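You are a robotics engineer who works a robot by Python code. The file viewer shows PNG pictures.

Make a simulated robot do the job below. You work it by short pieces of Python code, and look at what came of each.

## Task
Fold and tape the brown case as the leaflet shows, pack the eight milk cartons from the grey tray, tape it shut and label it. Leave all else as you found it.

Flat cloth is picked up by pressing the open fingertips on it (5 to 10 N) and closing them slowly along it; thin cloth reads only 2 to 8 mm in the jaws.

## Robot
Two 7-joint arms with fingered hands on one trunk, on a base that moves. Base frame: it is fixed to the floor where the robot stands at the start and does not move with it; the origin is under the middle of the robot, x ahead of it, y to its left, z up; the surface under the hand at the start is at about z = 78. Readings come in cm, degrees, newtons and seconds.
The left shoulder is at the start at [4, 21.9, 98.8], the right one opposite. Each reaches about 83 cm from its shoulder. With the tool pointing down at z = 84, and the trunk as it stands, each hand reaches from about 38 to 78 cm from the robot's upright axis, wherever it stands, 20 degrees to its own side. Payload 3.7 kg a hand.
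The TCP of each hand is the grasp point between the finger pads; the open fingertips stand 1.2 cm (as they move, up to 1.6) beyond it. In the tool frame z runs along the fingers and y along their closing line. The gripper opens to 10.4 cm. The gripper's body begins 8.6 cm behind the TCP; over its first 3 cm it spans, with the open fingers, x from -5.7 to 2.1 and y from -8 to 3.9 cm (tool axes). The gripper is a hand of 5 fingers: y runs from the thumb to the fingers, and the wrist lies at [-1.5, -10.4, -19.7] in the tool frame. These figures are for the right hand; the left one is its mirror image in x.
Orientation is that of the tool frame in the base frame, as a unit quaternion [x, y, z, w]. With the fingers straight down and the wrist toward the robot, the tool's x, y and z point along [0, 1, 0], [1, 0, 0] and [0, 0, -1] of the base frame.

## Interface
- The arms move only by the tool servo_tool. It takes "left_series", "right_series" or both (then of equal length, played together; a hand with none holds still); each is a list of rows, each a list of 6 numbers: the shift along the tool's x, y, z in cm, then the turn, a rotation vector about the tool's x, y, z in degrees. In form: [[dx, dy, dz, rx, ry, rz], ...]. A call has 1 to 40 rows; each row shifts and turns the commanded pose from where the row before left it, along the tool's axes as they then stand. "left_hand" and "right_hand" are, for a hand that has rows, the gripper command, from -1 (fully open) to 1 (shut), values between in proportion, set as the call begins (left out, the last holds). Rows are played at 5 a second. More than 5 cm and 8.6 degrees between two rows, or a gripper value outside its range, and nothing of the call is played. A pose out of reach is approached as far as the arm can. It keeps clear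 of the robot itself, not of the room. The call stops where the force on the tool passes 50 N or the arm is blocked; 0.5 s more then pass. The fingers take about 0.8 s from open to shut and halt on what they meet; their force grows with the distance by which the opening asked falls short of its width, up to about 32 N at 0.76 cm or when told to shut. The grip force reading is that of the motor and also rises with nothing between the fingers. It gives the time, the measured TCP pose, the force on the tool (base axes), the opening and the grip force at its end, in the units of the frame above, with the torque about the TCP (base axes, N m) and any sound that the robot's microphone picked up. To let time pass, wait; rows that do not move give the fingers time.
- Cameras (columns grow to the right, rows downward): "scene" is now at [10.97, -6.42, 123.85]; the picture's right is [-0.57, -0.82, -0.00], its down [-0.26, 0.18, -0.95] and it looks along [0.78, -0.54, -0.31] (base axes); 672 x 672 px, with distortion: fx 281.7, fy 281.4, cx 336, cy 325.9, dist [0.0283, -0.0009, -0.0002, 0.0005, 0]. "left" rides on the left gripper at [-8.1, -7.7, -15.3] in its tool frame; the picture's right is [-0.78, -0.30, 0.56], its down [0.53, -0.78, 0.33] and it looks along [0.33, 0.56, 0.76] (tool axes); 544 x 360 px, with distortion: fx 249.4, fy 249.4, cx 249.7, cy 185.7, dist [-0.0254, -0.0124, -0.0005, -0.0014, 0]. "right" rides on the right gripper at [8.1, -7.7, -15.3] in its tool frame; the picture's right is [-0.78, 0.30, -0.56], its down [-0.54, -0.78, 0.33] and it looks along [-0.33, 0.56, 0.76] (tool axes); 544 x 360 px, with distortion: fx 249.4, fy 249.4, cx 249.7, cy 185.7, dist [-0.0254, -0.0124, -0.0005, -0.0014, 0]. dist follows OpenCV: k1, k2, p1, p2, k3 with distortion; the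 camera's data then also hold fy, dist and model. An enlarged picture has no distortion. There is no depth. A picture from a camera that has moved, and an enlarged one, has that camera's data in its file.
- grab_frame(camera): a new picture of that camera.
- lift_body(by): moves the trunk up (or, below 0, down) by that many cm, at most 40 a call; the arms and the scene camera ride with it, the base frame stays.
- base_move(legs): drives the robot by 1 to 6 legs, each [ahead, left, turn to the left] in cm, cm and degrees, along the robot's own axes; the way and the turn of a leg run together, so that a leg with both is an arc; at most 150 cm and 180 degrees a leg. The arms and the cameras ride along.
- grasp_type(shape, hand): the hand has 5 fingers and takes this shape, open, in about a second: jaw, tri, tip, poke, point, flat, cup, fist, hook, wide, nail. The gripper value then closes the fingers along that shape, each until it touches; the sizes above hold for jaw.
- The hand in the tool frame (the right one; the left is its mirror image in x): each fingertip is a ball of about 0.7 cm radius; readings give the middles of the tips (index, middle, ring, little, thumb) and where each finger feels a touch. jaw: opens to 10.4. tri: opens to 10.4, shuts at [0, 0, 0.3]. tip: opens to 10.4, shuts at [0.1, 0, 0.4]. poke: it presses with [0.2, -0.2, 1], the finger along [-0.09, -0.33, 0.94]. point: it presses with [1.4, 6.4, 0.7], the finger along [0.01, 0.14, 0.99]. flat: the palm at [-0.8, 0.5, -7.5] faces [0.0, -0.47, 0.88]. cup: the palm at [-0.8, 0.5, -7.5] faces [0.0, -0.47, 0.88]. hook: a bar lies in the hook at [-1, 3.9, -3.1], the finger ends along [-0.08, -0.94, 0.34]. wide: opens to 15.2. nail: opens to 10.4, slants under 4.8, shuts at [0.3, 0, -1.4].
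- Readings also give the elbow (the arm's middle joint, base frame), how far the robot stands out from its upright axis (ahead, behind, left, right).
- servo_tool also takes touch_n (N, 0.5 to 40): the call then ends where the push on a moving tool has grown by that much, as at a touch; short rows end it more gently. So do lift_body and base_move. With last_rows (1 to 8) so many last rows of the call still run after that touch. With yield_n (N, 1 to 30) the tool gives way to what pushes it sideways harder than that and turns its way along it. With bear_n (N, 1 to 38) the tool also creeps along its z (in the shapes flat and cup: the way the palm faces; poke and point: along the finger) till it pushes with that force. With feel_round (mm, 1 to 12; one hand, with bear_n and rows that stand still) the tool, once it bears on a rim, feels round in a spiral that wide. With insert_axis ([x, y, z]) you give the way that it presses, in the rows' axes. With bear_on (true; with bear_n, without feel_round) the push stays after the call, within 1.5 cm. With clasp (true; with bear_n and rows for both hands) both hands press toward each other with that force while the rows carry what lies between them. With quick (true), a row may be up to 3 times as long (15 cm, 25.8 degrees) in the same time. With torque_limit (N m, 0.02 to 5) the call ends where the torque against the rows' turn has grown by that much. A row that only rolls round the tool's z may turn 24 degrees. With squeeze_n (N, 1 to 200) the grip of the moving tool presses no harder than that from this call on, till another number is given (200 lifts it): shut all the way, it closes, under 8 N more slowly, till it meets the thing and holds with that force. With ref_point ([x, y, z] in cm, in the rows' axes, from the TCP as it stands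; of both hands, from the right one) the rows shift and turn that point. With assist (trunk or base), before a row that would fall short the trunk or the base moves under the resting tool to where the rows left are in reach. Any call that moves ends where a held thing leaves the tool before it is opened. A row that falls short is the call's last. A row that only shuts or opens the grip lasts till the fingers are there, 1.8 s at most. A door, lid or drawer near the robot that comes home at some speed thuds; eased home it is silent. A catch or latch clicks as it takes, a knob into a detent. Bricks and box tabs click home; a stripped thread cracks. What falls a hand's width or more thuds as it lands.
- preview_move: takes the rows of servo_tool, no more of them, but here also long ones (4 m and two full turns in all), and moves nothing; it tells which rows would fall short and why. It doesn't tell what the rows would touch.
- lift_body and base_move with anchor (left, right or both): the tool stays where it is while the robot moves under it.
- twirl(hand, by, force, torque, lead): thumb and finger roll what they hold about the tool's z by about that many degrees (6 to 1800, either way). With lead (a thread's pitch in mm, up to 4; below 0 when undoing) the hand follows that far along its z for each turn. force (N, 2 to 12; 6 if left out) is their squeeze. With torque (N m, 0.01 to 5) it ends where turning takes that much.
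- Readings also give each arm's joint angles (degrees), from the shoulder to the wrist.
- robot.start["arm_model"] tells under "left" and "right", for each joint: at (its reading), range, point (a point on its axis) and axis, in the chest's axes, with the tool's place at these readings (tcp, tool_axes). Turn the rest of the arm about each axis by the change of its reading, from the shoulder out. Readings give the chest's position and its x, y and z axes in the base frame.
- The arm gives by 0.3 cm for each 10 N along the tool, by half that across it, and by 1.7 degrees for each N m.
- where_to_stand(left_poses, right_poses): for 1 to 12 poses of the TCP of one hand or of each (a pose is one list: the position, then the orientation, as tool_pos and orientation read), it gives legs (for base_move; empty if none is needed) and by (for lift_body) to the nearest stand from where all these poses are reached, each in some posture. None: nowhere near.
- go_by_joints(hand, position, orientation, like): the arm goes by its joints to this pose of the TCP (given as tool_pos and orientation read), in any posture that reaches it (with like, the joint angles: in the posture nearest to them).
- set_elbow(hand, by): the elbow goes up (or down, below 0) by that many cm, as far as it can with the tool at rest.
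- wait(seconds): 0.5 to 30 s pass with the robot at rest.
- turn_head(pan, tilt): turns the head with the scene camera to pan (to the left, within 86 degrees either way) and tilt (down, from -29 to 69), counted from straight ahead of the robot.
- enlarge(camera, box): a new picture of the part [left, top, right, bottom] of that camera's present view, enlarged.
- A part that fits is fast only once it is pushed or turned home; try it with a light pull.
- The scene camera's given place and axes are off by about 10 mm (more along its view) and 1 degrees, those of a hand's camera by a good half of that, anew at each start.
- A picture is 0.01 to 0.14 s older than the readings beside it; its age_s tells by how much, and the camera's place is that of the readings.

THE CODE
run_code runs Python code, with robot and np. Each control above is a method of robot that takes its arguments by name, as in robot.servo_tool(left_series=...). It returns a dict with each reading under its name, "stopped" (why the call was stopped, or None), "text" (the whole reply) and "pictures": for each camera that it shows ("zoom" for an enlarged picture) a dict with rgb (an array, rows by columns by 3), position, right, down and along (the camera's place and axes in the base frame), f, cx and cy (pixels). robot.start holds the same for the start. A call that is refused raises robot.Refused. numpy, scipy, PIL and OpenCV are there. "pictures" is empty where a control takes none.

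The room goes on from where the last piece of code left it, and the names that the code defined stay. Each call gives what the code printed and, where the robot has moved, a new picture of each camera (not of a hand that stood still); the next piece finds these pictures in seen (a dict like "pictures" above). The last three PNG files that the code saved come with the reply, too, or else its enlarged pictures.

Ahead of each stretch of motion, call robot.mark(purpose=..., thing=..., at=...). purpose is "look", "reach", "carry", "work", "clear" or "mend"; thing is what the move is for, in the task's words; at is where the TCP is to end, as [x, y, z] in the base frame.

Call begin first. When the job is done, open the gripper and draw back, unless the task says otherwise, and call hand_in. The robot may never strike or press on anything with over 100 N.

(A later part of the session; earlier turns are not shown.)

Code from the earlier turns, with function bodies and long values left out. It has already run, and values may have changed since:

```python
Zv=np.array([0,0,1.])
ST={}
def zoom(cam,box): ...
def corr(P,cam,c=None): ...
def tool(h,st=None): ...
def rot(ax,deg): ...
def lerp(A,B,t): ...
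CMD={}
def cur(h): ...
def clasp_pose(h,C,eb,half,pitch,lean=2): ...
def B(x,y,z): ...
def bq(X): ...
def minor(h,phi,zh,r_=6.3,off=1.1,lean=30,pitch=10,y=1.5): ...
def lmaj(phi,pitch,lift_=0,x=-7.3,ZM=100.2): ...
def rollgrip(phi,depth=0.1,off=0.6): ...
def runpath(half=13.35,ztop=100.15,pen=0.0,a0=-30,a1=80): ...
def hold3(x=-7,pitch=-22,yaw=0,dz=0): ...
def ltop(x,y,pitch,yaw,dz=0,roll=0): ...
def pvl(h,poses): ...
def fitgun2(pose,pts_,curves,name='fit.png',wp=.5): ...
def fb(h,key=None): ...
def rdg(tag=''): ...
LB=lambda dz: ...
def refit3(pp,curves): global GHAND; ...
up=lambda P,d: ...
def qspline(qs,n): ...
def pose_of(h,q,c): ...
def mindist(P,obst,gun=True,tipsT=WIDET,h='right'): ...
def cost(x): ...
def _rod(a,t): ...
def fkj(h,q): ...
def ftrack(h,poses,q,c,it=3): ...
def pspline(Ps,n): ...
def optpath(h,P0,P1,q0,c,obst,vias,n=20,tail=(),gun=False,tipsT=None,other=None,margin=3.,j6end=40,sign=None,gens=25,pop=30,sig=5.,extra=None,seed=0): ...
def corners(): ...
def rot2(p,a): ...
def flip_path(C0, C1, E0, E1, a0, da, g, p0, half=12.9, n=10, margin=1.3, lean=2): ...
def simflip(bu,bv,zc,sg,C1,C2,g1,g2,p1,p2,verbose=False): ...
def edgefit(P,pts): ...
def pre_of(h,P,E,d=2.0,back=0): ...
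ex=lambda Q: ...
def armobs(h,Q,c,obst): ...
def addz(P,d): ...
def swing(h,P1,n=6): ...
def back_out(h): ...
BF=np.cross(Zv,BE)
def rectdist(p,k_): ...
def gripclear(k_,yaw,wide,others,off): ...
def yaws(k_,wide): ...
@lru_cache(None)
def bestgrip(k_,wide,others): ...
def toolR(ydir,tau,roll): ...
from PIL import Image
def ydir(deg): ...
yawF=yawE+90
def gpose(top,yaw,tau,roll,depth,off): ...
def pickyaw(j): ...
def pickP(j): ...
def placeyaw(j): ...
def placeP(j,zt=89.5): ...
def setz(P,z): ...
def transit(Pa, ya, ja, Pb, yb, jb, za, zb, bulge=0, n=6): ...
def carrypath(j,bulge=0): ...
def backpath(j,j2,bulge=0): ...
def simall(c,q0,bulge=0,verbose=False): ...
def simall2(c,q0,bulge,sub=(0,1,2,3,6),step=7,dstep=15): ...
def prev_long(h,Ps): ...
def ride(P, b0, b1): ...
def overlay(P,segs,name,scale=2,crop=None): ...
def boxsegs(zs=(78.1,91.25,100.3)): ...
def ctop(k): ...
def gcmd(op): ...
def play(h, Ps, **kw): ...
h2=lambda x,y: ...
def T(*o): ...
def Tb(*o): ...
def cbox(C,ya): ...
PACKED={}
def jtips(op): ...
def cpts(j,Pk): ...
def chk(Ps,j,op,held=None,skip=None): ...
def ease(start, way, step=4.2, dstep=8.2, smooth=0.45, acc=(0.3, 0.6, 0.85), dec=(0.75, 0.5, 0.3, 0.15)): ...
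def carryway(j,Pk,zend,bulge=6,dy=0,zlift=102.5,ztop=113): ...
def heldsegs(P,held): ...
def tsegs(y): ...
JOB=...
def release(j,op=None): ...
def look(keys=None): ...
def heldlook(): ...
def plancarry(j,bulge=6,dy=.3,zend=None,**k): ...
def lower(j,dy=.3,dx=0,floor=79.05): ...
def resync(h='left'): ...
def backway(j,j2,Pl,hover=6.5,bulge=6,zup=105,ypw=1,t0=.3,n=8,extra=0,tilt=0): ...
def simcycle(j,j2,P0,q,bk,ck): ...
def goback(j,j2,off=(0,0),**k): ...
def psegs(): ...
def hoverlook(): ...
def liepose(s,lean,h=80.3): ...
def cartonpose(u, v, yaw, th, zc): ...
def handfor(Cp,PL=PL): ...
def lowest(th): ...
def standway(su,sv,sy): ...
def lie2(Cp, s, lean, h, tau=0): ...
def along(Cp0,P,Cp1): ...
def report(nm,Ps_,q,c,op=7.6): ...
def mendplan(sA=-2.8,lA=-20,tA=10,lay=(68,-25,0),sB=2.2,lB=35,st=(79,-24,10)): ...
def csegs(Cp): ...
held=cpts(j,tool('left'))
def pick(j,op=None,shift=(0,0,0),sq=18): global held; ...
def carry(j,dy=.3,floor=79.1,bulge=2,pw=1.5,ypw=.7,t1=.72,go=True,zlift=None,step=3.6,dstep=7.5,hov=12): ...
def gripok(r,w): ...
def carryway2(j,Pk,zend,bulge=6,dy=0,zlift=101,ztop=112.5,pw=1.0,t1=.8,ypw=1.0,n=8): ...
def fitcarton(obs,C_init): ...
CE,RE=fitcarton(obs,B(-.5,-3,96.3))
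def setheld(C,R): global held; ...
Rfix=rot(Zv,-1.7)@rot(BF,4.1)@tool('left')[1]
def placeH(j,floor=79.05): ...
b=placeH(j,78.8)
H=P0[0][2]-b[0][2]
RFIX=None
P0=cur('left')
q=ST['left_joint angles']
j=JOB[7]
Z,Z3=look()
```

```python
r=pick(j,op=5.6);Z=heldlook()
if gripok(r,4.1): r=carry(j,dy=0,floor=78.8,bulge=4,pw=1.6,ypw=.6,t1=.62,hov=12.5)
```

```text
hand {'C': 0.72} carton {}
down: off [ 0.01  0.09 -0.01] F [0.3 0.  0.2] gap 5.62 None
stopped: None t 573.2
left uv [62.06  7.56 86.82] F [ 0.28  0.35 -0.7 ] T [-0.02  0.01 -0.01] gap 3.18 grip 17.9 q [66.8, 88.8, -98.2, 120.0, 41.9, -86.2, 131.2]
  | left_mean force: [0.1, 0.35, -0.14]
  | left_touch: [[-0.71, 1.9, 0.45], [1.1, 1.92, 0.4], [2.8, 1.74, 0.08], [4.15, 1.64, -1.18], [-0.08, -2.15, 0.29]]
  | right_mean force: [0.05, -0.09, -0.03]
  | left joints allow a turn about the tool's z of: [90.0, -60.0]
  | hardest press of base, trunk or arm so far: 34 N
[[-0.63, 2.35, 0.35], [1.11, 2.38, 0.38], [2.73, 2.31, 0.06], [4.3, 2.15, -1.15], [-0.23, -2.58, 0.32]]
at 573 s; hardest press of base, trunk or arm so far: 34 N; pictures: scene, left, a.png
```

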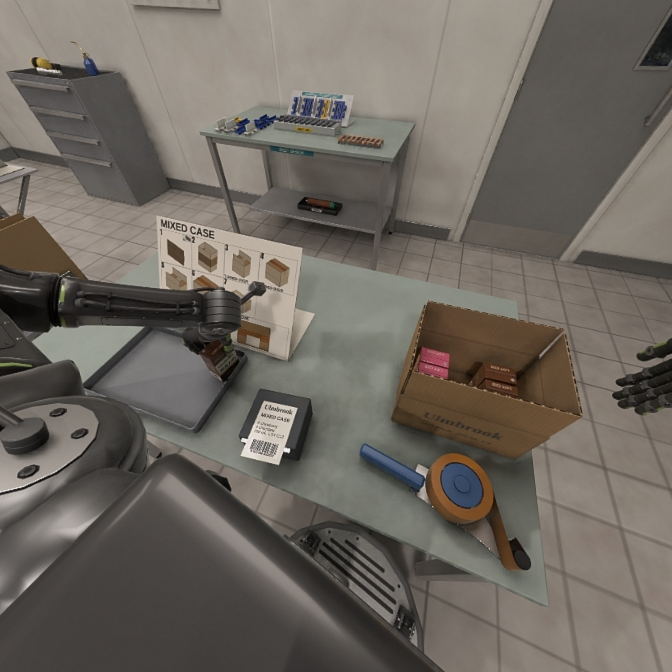

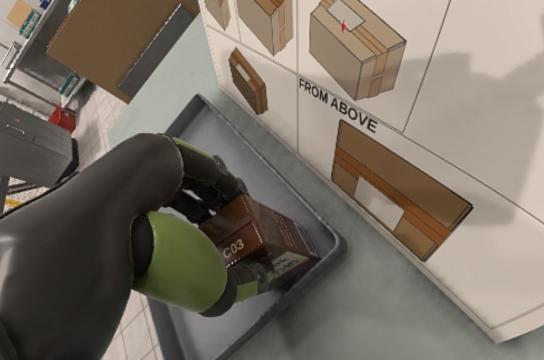

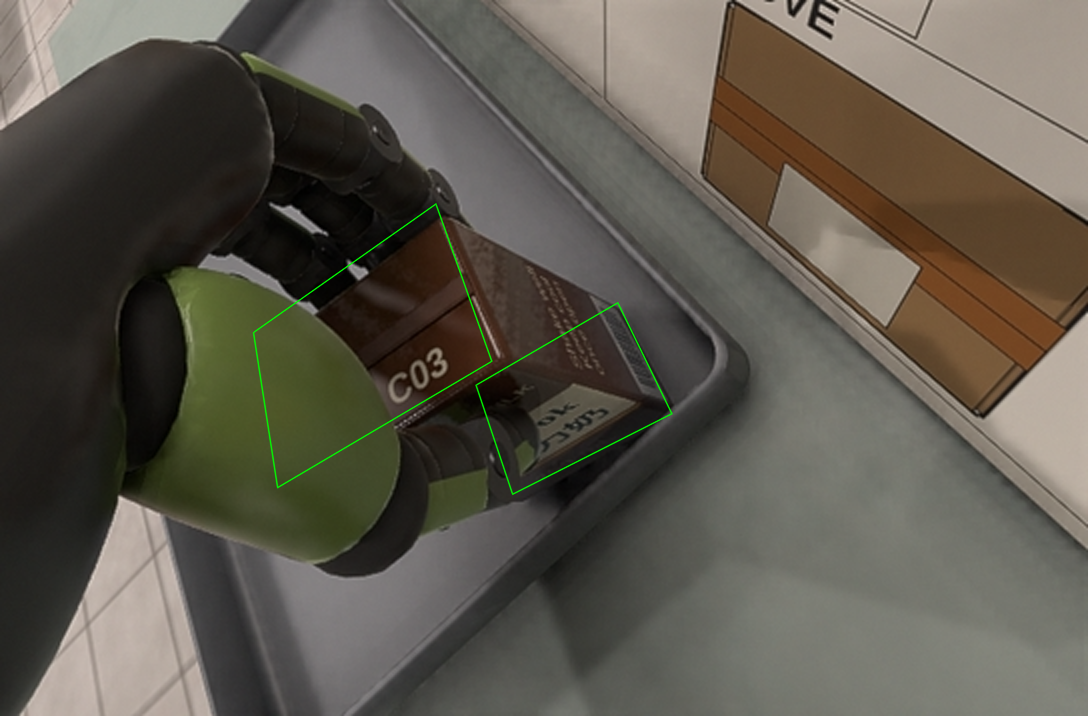

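```python
Z,Z3=hoverlook()
Z2=corr(zoom('scene',[400,270,560,430]),'scene');overlay(Z2,heldsegs(tool('left'),held)+psegs(),'c.png',2)
```

```text
(array([-0.05, -0.17,  0.02]), np.float64(0.21)) [-56.48  -8.36  86.84]
at 573 s; hardest press of base, trunk or arm so far: 34 N; pictures: a.png, b.png, c.png
```

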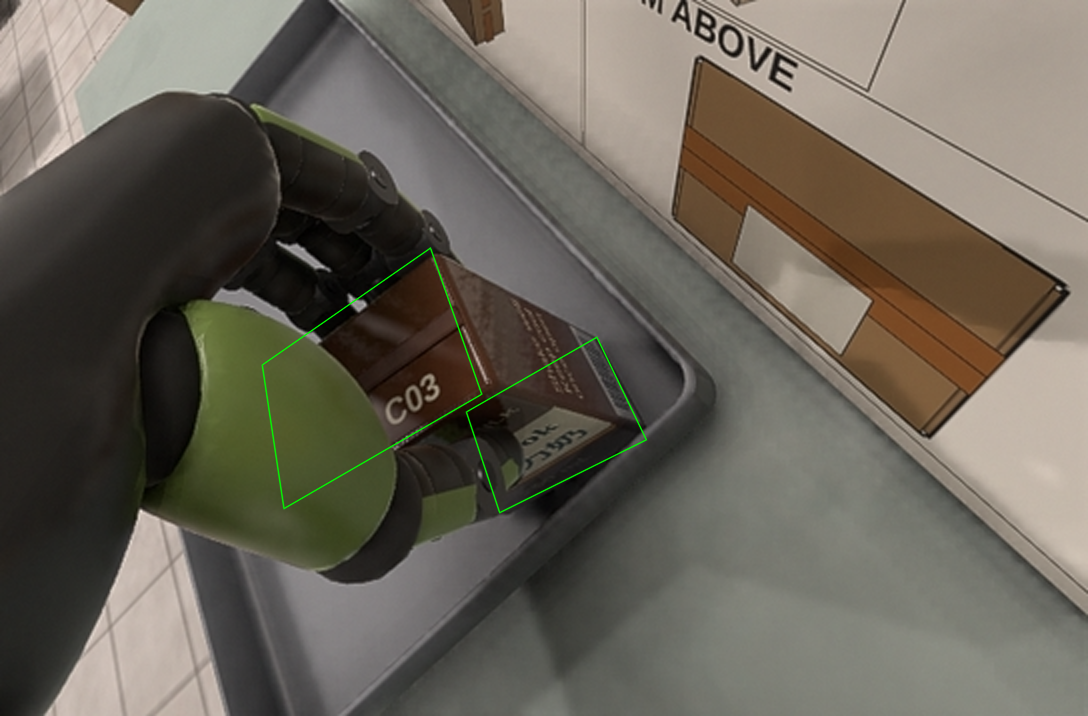

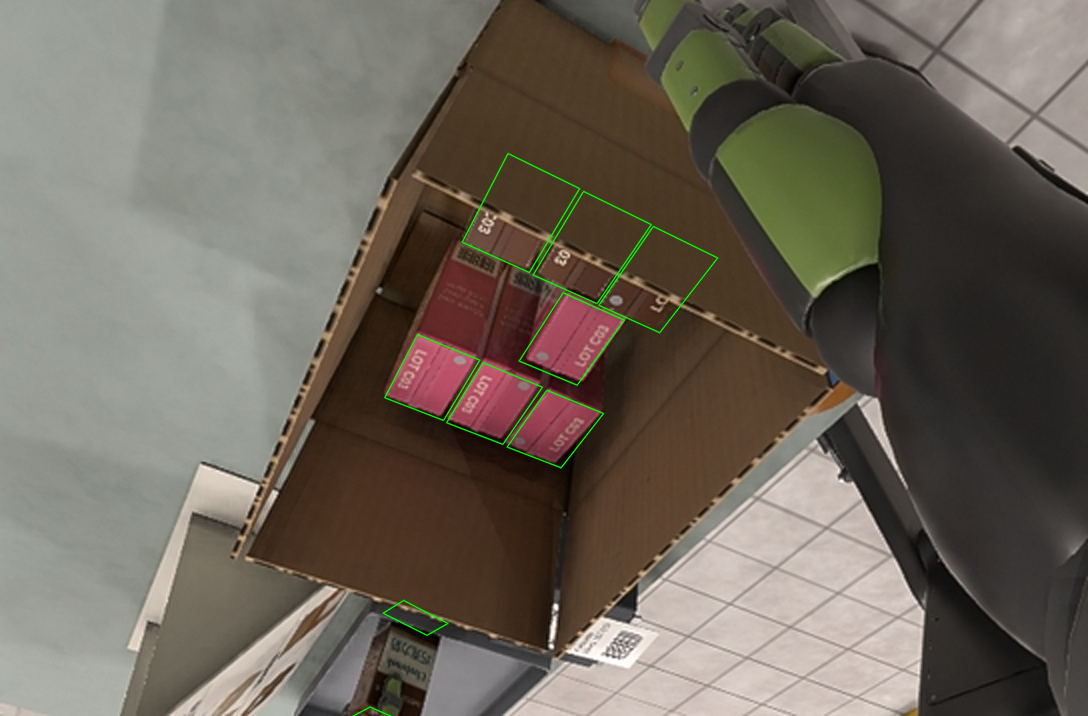

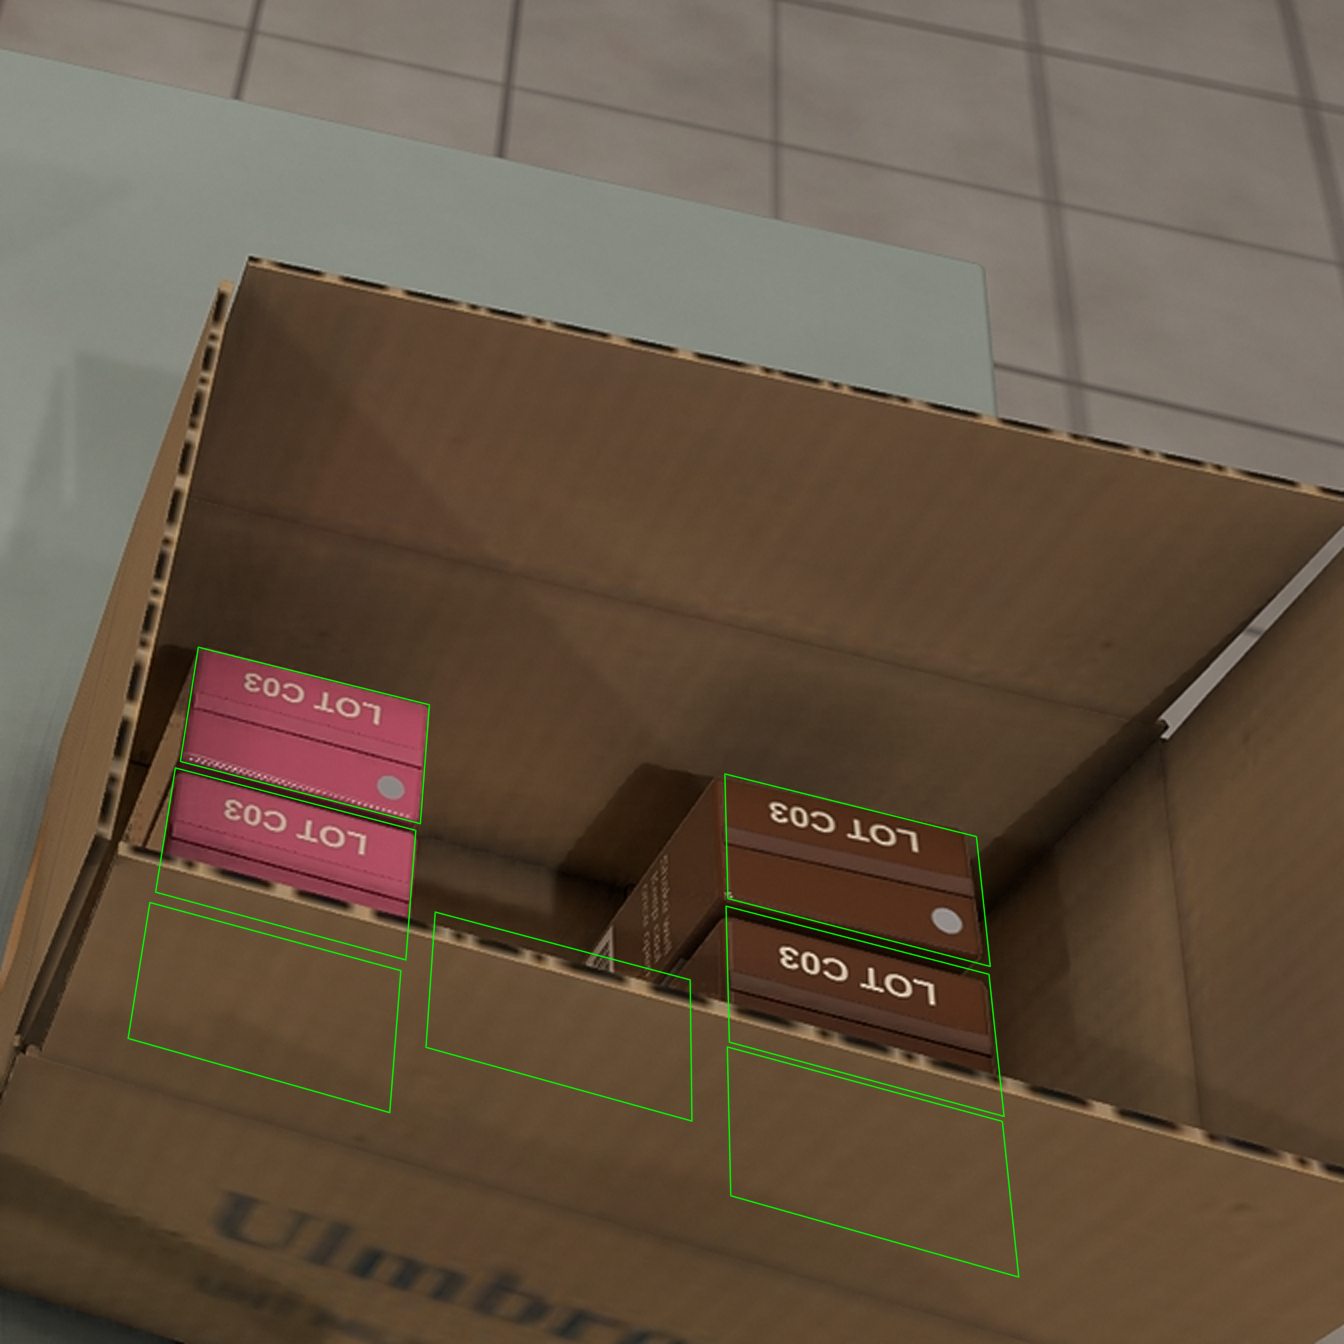

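```python
r=carry(j,dy=0,floor=78.8,bulge=4,pw=1.6,ypw=.6,t1=.62,hov=12.5)
```

```text
hand {'far': 2.0} carton {'L': 2.72, 'pA': 1.82, 'pG': 1.83, 'pF': 1.89, 'pD': 1.84}
28 rows; leaflet 4.6 mine 0.0 dq 5.0 j6 -110.0 -87.0 j4 131.0 [ 85.   8. -88.  83.  48. -90.  89.] | every row is in reach
hover None [ 0.66  3.47 99.44] F [0.0, -1.0, -2.0] gap 3.03 [89.6, 9.0, -92.6, 84.5, 52.9, -87.5, 91.3] [[-0.64, 2.03, 0.37], [1.1, 1.81, 0.39], [2.67, 1.65, 0.01], [4.2, 1.56, -0.94], [-0.09, -2.19, 0.29]]
at 580 s; hardest press of base, trunk or arm so far: 34 N; pictures: scene, left
```

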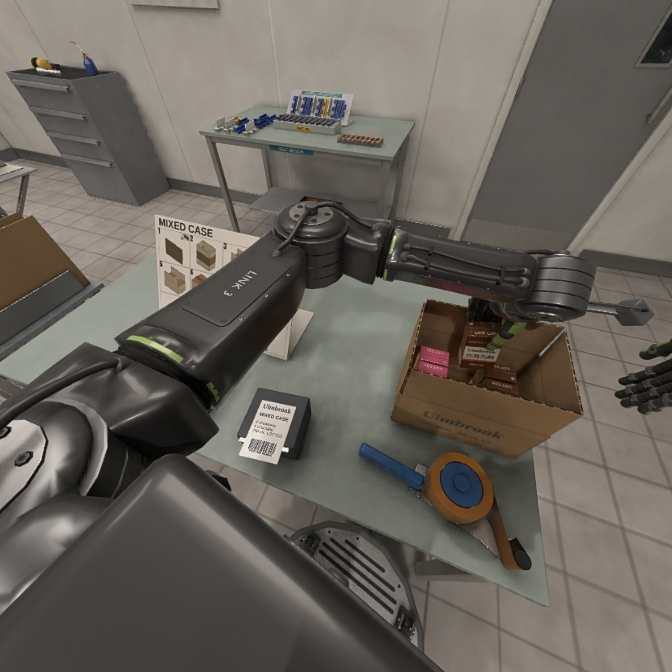

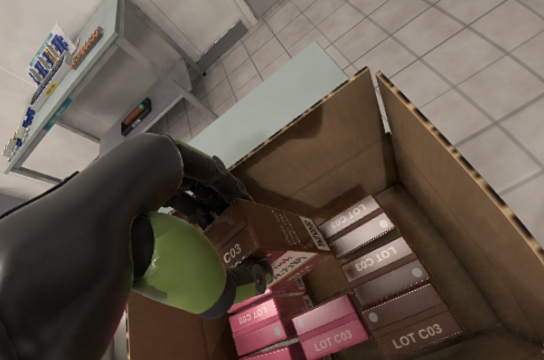

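```python
Z,Z3=hoverlook()
Z2=corr(zoom('scene',[400,270,560,430]),'scene');overlay(Z2,heldsegs(tool('left'),held)+psegs(),'c.png',2)
```

```text
(array([ 0.07, -0.01,  0.19]), np.float64(0.33)) [ 0.67  3.53 99.63]
at 580 s; hardest press of base, trunk or arm so far: 34 N; pictures: a.png, b.png, c.png
```

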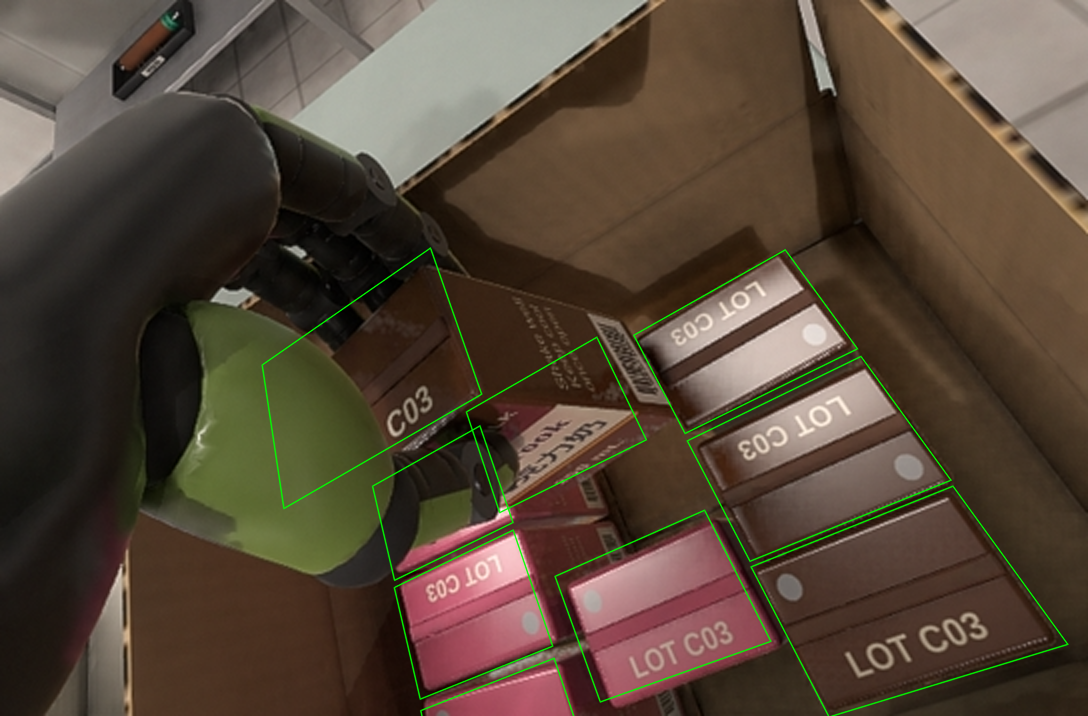

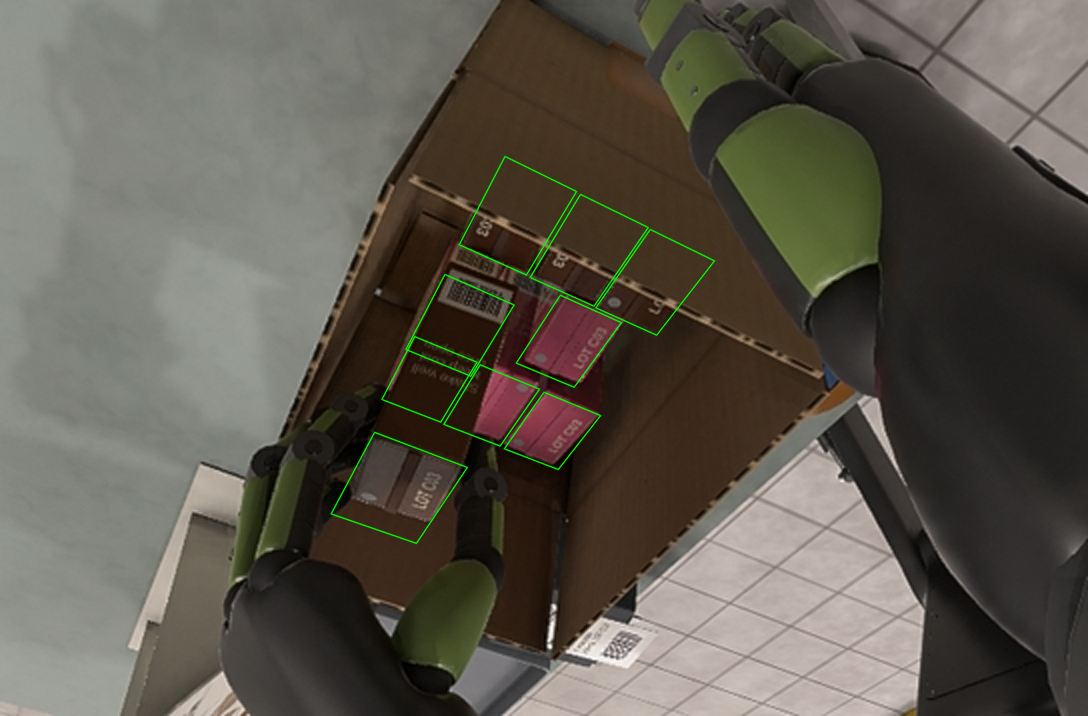

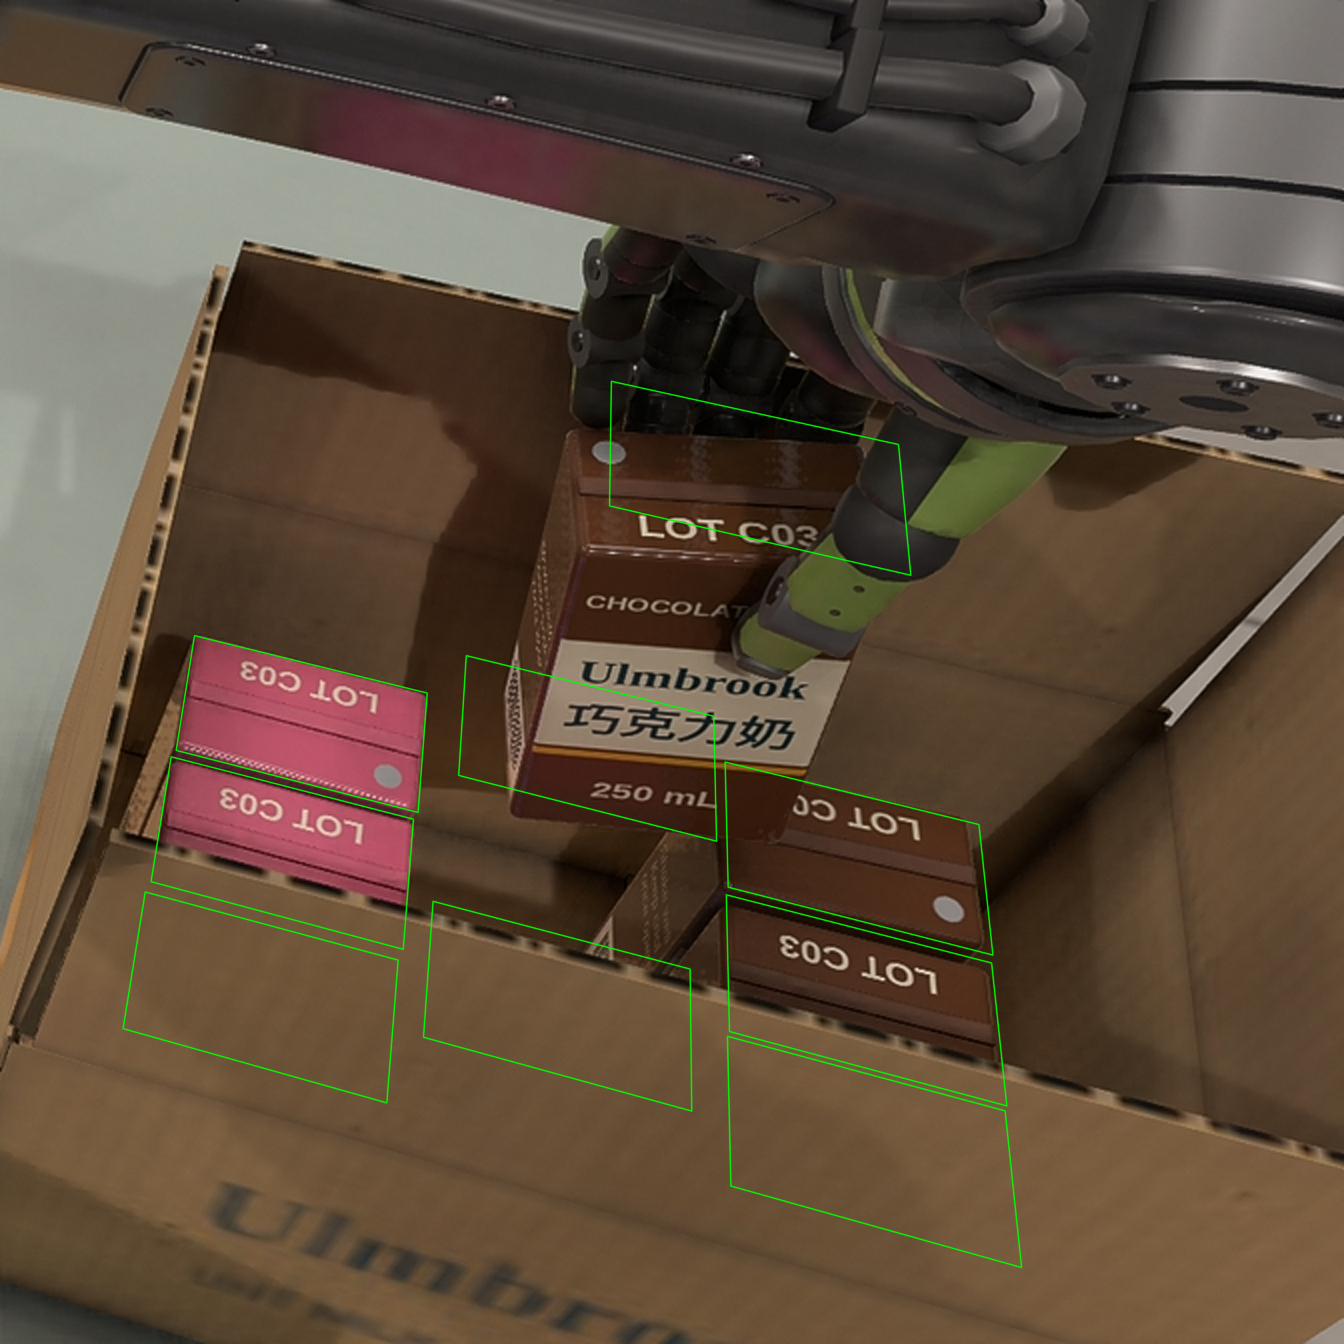

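```python
obs=[(Z2,(-1,1,1),(568,432)),(Z2,(-1,-1,1),(580,550)),(Z2,(1,1,1),(862,447)),(Z2,(-1,-1,-1),(513,812)),(Z2,(1,-1,-1),(780,843)),
     (Z,(1,1,1),(428,266)),(Z,(1,-1,1),(478,398)),(Z,(1,1,-1),(612,314)),(Z,(1,-1,-1),(668,408)),
     (Z3,(1,1,1),(381,437)),(Z3,(1,-1,1),(462,465)),(Z3,(-1,-1,1),(428,521)),(Z3,(-1,1,1),(350,500)),(Z3,(1,1,-1),(449,265)),(Z3,(1,-1,-1),(515,290))]
CE,RE=fitcarton(obs,B(-.5,3.2,96.3));setheld(CE,RE)
for a in(5,7,9):
    RFIX=rot(Zv,-3)@rot(BF,a)@tool('left')[1];b=placeH(j,78.75);print(a,bq(b[0]).round(2),'camera',bq(b[0]+b[1]@np.array([-8.4,-8.2,-16])).round(1));chk([addz(b,z) for z in(9,6,3,0)],j,4.5,held,j[0])
```

```text
centre [-0.28  3.38 95.91] rot about BE,BF,Z [ 1.4 -9.   3.9] res [ 0.2  -0.12  0.09  0.05  0.1   0.03 -0.15  0.02 -0.27 -0.02 -0.33  0.05 -0.1   0.08  0.17  0.13  0.21  0.09 -0.32  0.07  0.12  0.03  0.11  0.05  0.02 -0.03
 -0.07 -0.31  0.08 -0.29]
5 [ 0.65  3.26 87.6 ] camera [ 10.   -5.4 102.8]
 hand {'near': 1.6, 'far': 1.5, 'R': 1.76, 'pA': 1.96, 'pG': 0.96, 'pD': 0.78, 'pE': 0.54} carton {'pA': 0.39, 'pG': 0.39, 'pF': 0.4, 'pD': 0.24, 'pE': 2.0}
7 [ 0.81  3.26 87.57] camera [ 10.7  -5.4 102.4]
 hand {'near': 1.55, 'far': 1.51, 'R': 1.0, 'pB': 2.94, 'pA': 1.74, 'pG': 0.73, 'pD': 0.93, 'pE': 0.54} carton {'pA': 0.52, 'pG': 0.53, 'pF': 0.61, 'pD': 0.45, 'pE': 1.96}
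9 [ 0.97  3.25 87.52] camera [ 11.4  -5.5 102. ]
 hand {'near': 1.49, 'far': 1.52, 'R': 0.25, 'pB': 2.78, 'pA': 1.52, 'pG': 0.51, 'pD': 1.09, 'pE': 0.53} carton {'pA': 0.62, 'pG': 0.67, 'pF': 0.83, 'pD': 0.67, 'pE': 1.95}
at 580 s; hardest press of base, trunk or arm so far: 34 N; pictures: none, as the robot has not moved
```

```python
RFIX=rot(Zv,-3.3)@rot(BF,9)@tool('left')[1];JOB[7]=('C',76,0,-.6,3.2,0,0,2.1,1.4);j=JOB[7];b=placeH(j,78.8)
P0=cur('left');H=P0[0][2]-b[0][2]
r=play('left',[(lerp(P0,b,f)[0]*[1,1,0]+Zv*(b[0][2]+H-d),lerp(P0,b,f)[1]) for f,d in((.4,.1),(.8,.3),(1,.6))]);print(bq(tool('left')[0]))
r=lower(j,dy=0,floor=78.8)
Z3=corr(zoom('scene',[380,260,600,480]),'scene');Image.fromarray(Z3['rgb']).save('b.png')
```

```text
[ 0.92  3.12 99.03]
low None [ 0.77  3.18 88.09] F [-0.6 -0.2 -2.3]
touch stopped in row 6 (le [ 0.91  2.98 87.21] want [ 0.92  3.24 87.57] F [-0.9 -0.5 -1.7]
at 584 s; hardest press of base, trunk or arm so far: 34 N; pictures: scene, left, b.png
```

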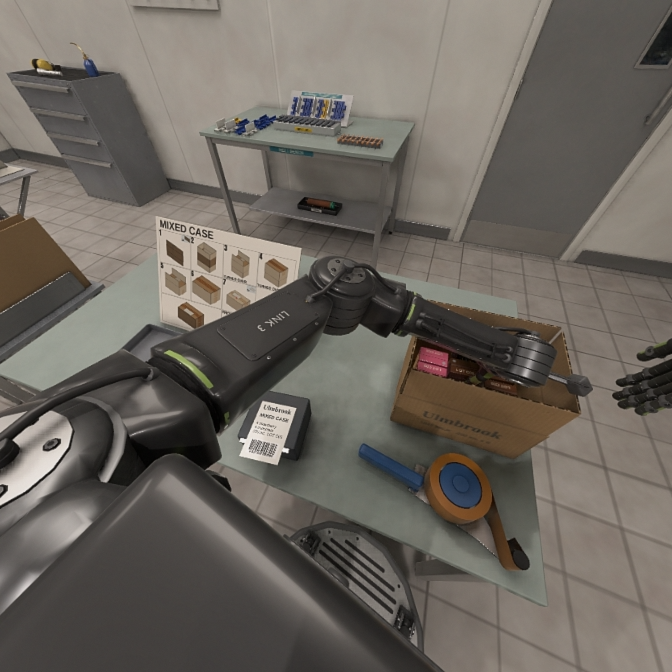

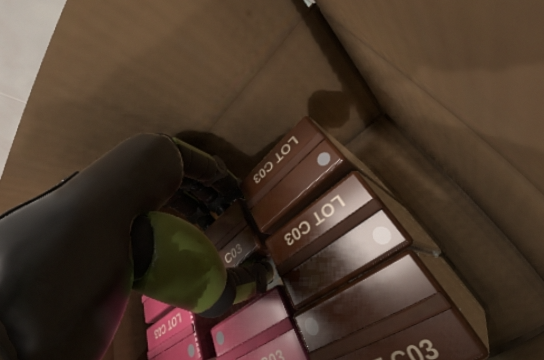

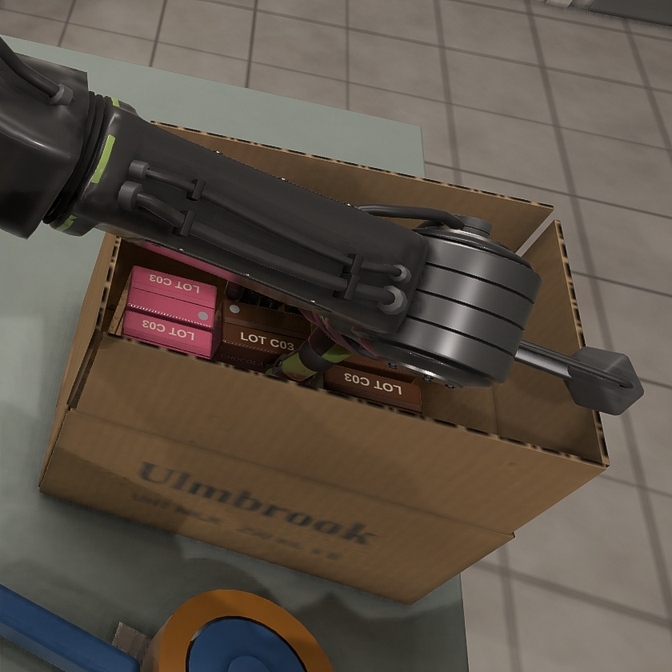

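```python
release(j,op=4.9);RFIX=None;CMD.pop('left',None)
import linecache
fn=minor.__code__.co_filename;print(fn,lmaj.__code__.co_filename,runpath.__code__.co_filename,clasp_pose.__code__.co_filename,rollgrip.__code__.co_filename,hold3.__code__.co_filename,ltop.__code__.co_filename)
```

```text
released; F [-6.5  1.1 -2.4] gap 4.97 [None, [1.2, 6.24, -3.46], None, None, [-0.04, -4.97, -1.79]] [-0.61  2.74 88.93]
code46 code58 code131 code40 code131 code132 code142
at 586 s; hardest press of base, trunk or arm so far: 34 N; pictures: scene, left
```

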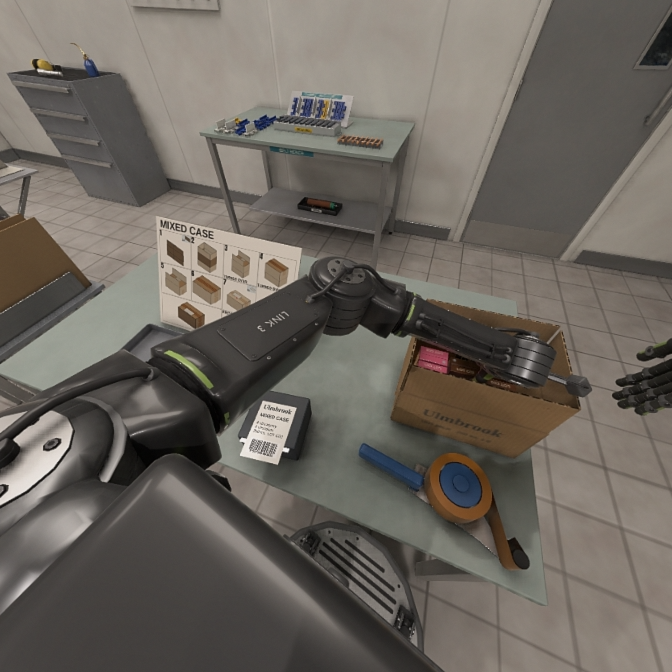

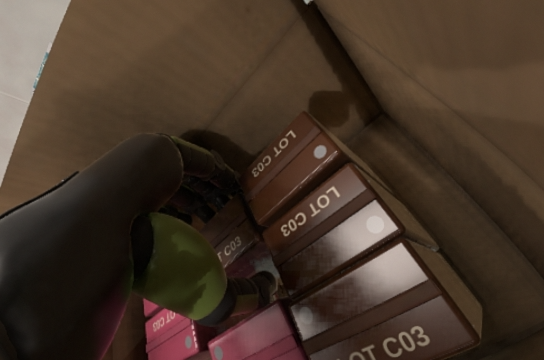

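```python
print(ST['left_fingertips'],bq(tool('left')[0]));print(resync(),bq(tool('left')[0]))
Z=corr(zoom('left',[100,100,480,360]),'left');overlay(Z,psegs(),'a.png',2)
Z3=corr(zoom('right',[110,110,330,360]),'right');overlay(Z3,psegs(),'b.png',2)
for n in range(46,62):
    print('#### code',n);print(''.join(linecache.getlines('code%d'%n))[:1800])
```

```text
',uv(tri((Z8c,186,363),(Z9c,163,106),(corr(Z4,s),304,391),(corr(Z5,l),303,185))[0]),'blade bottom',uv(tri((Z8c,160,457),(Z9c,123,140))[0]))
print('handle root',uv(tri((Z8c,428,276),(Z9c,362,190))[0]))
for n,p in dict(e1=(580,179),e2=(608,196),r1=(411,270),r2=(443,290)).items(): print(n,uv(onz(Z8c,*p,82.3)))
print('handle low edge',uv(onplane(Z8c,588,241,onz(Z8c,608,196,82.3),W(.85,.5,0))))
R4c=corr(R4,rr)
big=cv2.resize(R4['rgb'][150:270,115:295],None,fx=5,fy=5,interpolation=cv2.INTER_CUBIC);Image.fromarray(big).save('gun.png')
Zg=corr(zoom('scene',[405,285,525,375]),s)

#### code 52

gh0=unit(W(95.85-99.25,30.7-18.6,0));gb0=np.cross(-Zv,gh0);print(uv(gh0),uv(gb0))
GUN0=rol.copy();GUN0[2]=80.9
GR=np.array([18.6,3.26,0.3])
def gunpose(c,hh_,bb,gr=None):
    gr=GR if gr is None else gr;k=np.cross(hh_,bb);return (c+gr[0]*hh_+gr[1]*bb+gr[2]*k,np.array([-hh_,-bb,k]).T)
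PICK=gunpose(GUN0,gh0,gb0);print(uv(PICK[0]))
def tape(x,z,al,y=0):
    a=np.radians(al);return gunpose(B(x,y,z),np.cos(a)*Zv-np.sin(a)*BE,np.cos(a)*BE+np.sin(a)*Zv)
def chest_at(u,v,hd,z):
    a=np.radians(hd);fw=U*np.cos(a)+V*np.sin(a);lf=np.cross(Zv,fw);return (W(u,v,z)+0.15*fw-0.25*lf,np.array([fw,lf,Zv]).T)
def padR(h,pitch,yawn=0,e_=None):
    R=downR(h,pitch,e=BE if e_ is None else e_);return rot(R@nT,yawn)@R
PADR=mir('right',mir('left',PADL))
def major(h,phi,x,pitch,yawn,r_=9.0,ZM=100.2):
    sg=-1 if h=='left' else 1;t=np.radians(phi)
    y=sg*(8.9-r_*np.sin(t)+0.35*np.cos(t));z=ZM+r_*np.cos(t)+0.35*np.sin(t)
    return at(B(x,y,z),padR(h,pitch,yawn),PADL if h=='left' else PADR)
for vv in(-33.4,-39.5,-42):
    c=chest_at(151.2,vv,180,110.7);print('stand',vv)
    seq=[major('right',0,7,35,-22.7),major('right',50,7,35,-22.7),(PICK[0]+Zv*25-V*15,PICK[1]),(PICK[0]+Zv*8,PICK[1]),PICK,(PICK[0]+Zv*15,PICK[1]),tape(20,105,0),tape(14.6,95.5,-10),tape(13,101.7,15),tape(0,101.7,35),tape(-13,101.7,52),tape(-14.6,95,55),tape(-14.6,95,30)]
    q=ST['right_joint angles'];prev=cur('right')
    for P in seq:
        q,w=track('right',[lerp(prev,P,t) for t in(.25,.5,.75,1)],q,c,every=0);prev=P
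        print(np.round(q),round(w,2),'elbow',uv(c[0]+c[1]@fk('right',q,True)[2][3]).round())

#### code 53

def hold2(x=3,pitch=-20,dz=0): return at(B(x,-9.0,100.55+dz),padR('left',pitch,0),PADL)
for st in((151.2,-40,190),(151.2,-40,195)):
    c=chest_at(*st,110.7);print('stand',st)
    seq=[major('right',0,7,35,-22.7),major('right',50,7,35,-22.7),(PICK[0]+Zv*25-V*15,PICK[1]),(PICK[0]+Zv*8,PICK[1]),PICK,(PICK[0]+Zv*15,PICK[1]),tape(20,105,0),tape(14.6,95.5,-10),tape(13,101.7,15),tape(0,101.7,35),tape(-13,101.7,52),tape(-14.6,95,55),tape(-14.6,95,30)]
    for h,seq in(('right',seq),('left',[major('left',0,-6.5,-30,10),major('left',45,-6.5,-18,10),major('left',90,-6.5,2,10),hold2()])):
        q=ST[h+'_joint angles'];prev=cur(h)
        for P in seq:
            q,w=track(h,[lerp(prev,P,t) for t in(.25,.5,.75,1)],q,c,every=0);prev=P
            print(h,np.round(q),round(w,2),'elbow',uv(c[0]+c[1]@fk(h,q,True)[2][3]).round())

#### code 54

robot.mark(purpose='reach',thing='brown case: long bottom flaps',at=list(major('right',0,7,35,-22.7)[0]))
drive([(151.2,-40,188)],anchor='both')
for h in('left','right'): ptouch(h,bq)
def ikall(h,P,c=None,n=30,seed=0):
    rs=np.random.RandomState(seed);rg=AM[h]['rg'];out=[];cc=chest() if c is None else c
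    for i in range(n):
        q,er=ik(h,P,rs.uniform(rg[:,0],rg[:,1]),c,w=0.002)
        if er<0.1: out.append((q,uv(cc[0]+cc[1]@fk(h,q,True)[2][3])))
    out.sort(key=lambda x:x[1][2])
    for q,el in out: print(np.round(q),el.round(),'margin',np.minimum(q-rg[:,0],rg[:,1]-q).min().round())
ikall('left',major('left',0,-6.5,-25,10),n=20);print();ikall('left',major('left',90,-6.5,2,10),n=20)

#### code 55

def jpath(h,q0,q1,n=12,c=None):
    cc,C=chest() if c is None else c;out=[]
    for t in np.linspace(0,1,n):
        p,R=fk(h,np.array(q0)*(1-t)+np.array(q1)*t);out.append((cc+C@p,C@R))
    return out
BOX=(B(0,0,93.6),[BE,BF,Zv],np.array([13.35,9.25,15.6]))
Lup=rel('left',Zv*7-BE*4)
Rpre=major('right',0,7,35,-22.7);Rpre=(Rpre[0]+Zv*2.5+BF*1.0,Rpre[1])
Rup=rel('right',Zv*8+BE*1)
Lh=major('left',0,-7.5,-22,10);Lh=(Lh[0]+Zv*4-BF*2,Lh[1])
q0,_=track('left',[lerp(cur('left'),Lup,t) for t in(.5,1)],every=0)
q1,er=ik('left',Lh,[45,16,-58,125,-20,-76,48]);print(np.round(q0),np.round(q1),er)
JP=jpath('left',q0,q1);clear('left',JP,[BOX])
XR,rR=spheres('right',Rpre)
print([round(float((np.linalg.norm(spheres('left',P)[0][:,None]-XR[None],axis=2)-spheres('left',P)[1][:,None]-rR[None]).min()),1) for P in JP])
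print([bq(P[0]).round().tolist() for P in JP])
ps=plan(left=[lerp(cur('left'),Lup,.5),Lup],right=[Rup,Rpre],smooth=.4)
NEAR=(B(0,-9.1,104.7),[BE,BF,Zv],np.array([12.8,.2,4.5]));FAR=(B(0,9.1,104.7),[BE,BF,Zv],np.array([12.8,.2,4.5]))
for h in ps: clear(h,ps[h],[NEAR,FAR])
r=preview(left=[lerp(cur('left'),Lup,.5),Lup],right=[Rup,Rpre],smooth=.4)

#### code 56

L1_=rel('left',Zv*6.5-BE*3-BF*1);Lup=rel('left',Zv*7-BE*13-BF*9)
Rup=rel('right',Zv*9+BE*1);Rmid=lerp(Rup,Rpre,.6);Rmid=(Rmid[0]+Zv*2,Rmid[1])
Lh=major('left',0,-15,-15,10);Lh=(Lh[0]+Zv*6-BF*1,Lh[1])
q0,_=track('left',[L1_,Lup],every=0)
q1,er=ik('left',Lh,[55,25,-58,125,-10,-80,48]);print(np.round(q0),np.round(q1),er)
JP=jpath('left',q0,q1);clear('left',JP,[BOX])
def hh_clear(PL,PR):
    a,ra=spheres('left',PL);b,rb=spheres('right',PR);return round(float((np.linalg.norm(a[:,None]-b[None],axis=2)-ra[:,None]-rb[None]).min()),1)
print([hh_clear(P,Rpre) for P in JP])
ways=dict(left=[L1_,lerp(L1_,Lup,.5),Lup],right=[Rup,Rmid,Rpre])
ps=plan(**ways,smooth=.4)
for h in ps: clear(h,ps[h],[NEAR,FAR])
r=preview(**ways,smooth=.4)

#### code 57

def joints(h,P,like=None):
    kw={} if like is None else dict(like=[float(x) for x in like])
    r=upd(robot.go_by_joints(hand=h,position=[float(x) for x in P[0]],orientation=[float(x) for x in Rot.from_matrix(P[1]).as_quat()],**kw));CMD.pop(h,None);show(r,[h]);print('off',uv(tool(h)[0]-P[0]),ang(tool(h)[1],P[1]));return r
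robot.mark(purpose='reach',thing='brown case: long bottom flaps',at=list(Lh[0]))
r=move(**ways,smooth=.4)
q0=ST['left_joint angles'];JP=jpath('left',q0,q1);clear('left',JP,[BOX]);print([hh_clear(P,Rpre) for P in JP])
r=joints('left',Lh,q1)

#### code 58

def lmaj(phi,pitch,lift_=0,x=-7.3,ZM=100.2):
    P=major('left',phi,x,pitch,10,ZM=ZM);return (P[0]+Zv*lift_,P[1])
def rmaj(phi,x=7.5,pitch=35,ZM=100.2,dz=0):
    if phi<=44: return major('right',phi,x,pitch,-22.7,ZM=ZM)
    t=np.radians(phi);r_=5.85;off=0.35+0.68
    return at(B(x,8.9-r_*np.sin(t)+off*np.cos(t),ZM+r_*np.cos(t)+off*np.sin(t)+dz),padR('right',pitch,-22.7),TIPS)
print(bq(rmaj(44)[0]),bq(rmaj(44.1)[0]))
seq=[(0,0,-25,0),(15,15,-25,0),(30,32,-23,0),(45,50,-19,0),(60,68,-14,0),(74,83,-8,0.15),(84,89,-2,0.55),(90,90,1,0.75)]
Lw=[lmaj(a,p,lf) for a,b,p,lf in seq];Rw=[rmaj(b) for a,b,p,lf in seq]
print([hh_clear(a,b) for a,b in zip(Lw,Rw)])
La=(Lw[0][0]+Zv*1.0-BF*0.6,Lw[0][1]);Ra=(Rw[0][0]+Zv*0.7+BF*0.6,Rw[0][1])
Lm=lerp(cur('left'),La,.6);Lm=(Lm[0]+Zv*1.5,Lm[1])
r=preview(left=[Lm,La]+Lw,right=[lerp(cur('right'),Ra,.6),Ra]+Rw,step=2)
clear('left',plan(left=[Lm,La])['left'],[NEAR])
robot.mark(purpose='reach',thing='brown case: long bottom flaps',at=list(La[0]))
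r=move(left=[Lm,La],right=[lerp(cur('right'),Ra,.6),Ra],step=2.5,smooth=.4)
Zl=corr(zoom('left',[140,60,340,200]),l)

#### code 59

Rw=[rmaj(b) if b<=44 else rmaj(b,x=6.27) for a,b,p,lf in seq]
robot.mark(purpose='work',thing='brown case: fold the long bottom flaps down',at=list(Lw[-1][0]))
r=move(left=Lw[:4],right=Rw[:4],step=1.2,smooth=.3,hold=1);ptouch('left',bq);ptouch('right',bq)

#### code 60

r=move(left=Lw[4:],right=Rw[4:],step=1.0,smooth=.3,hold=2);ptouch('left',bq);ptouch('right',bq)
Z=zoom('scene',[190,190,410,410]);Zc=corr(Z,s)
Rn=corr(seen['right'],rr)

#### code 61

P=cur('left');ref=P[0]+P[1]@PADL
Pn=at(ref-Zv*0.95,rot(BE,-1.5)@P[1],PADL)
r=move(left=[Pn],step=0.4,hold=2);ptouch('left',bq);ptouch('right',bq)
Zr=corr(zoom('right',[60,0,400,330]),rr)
at 586 s; hardest press of base, trunk or arm so far: 34 N; pictures: a.png, b.png
```

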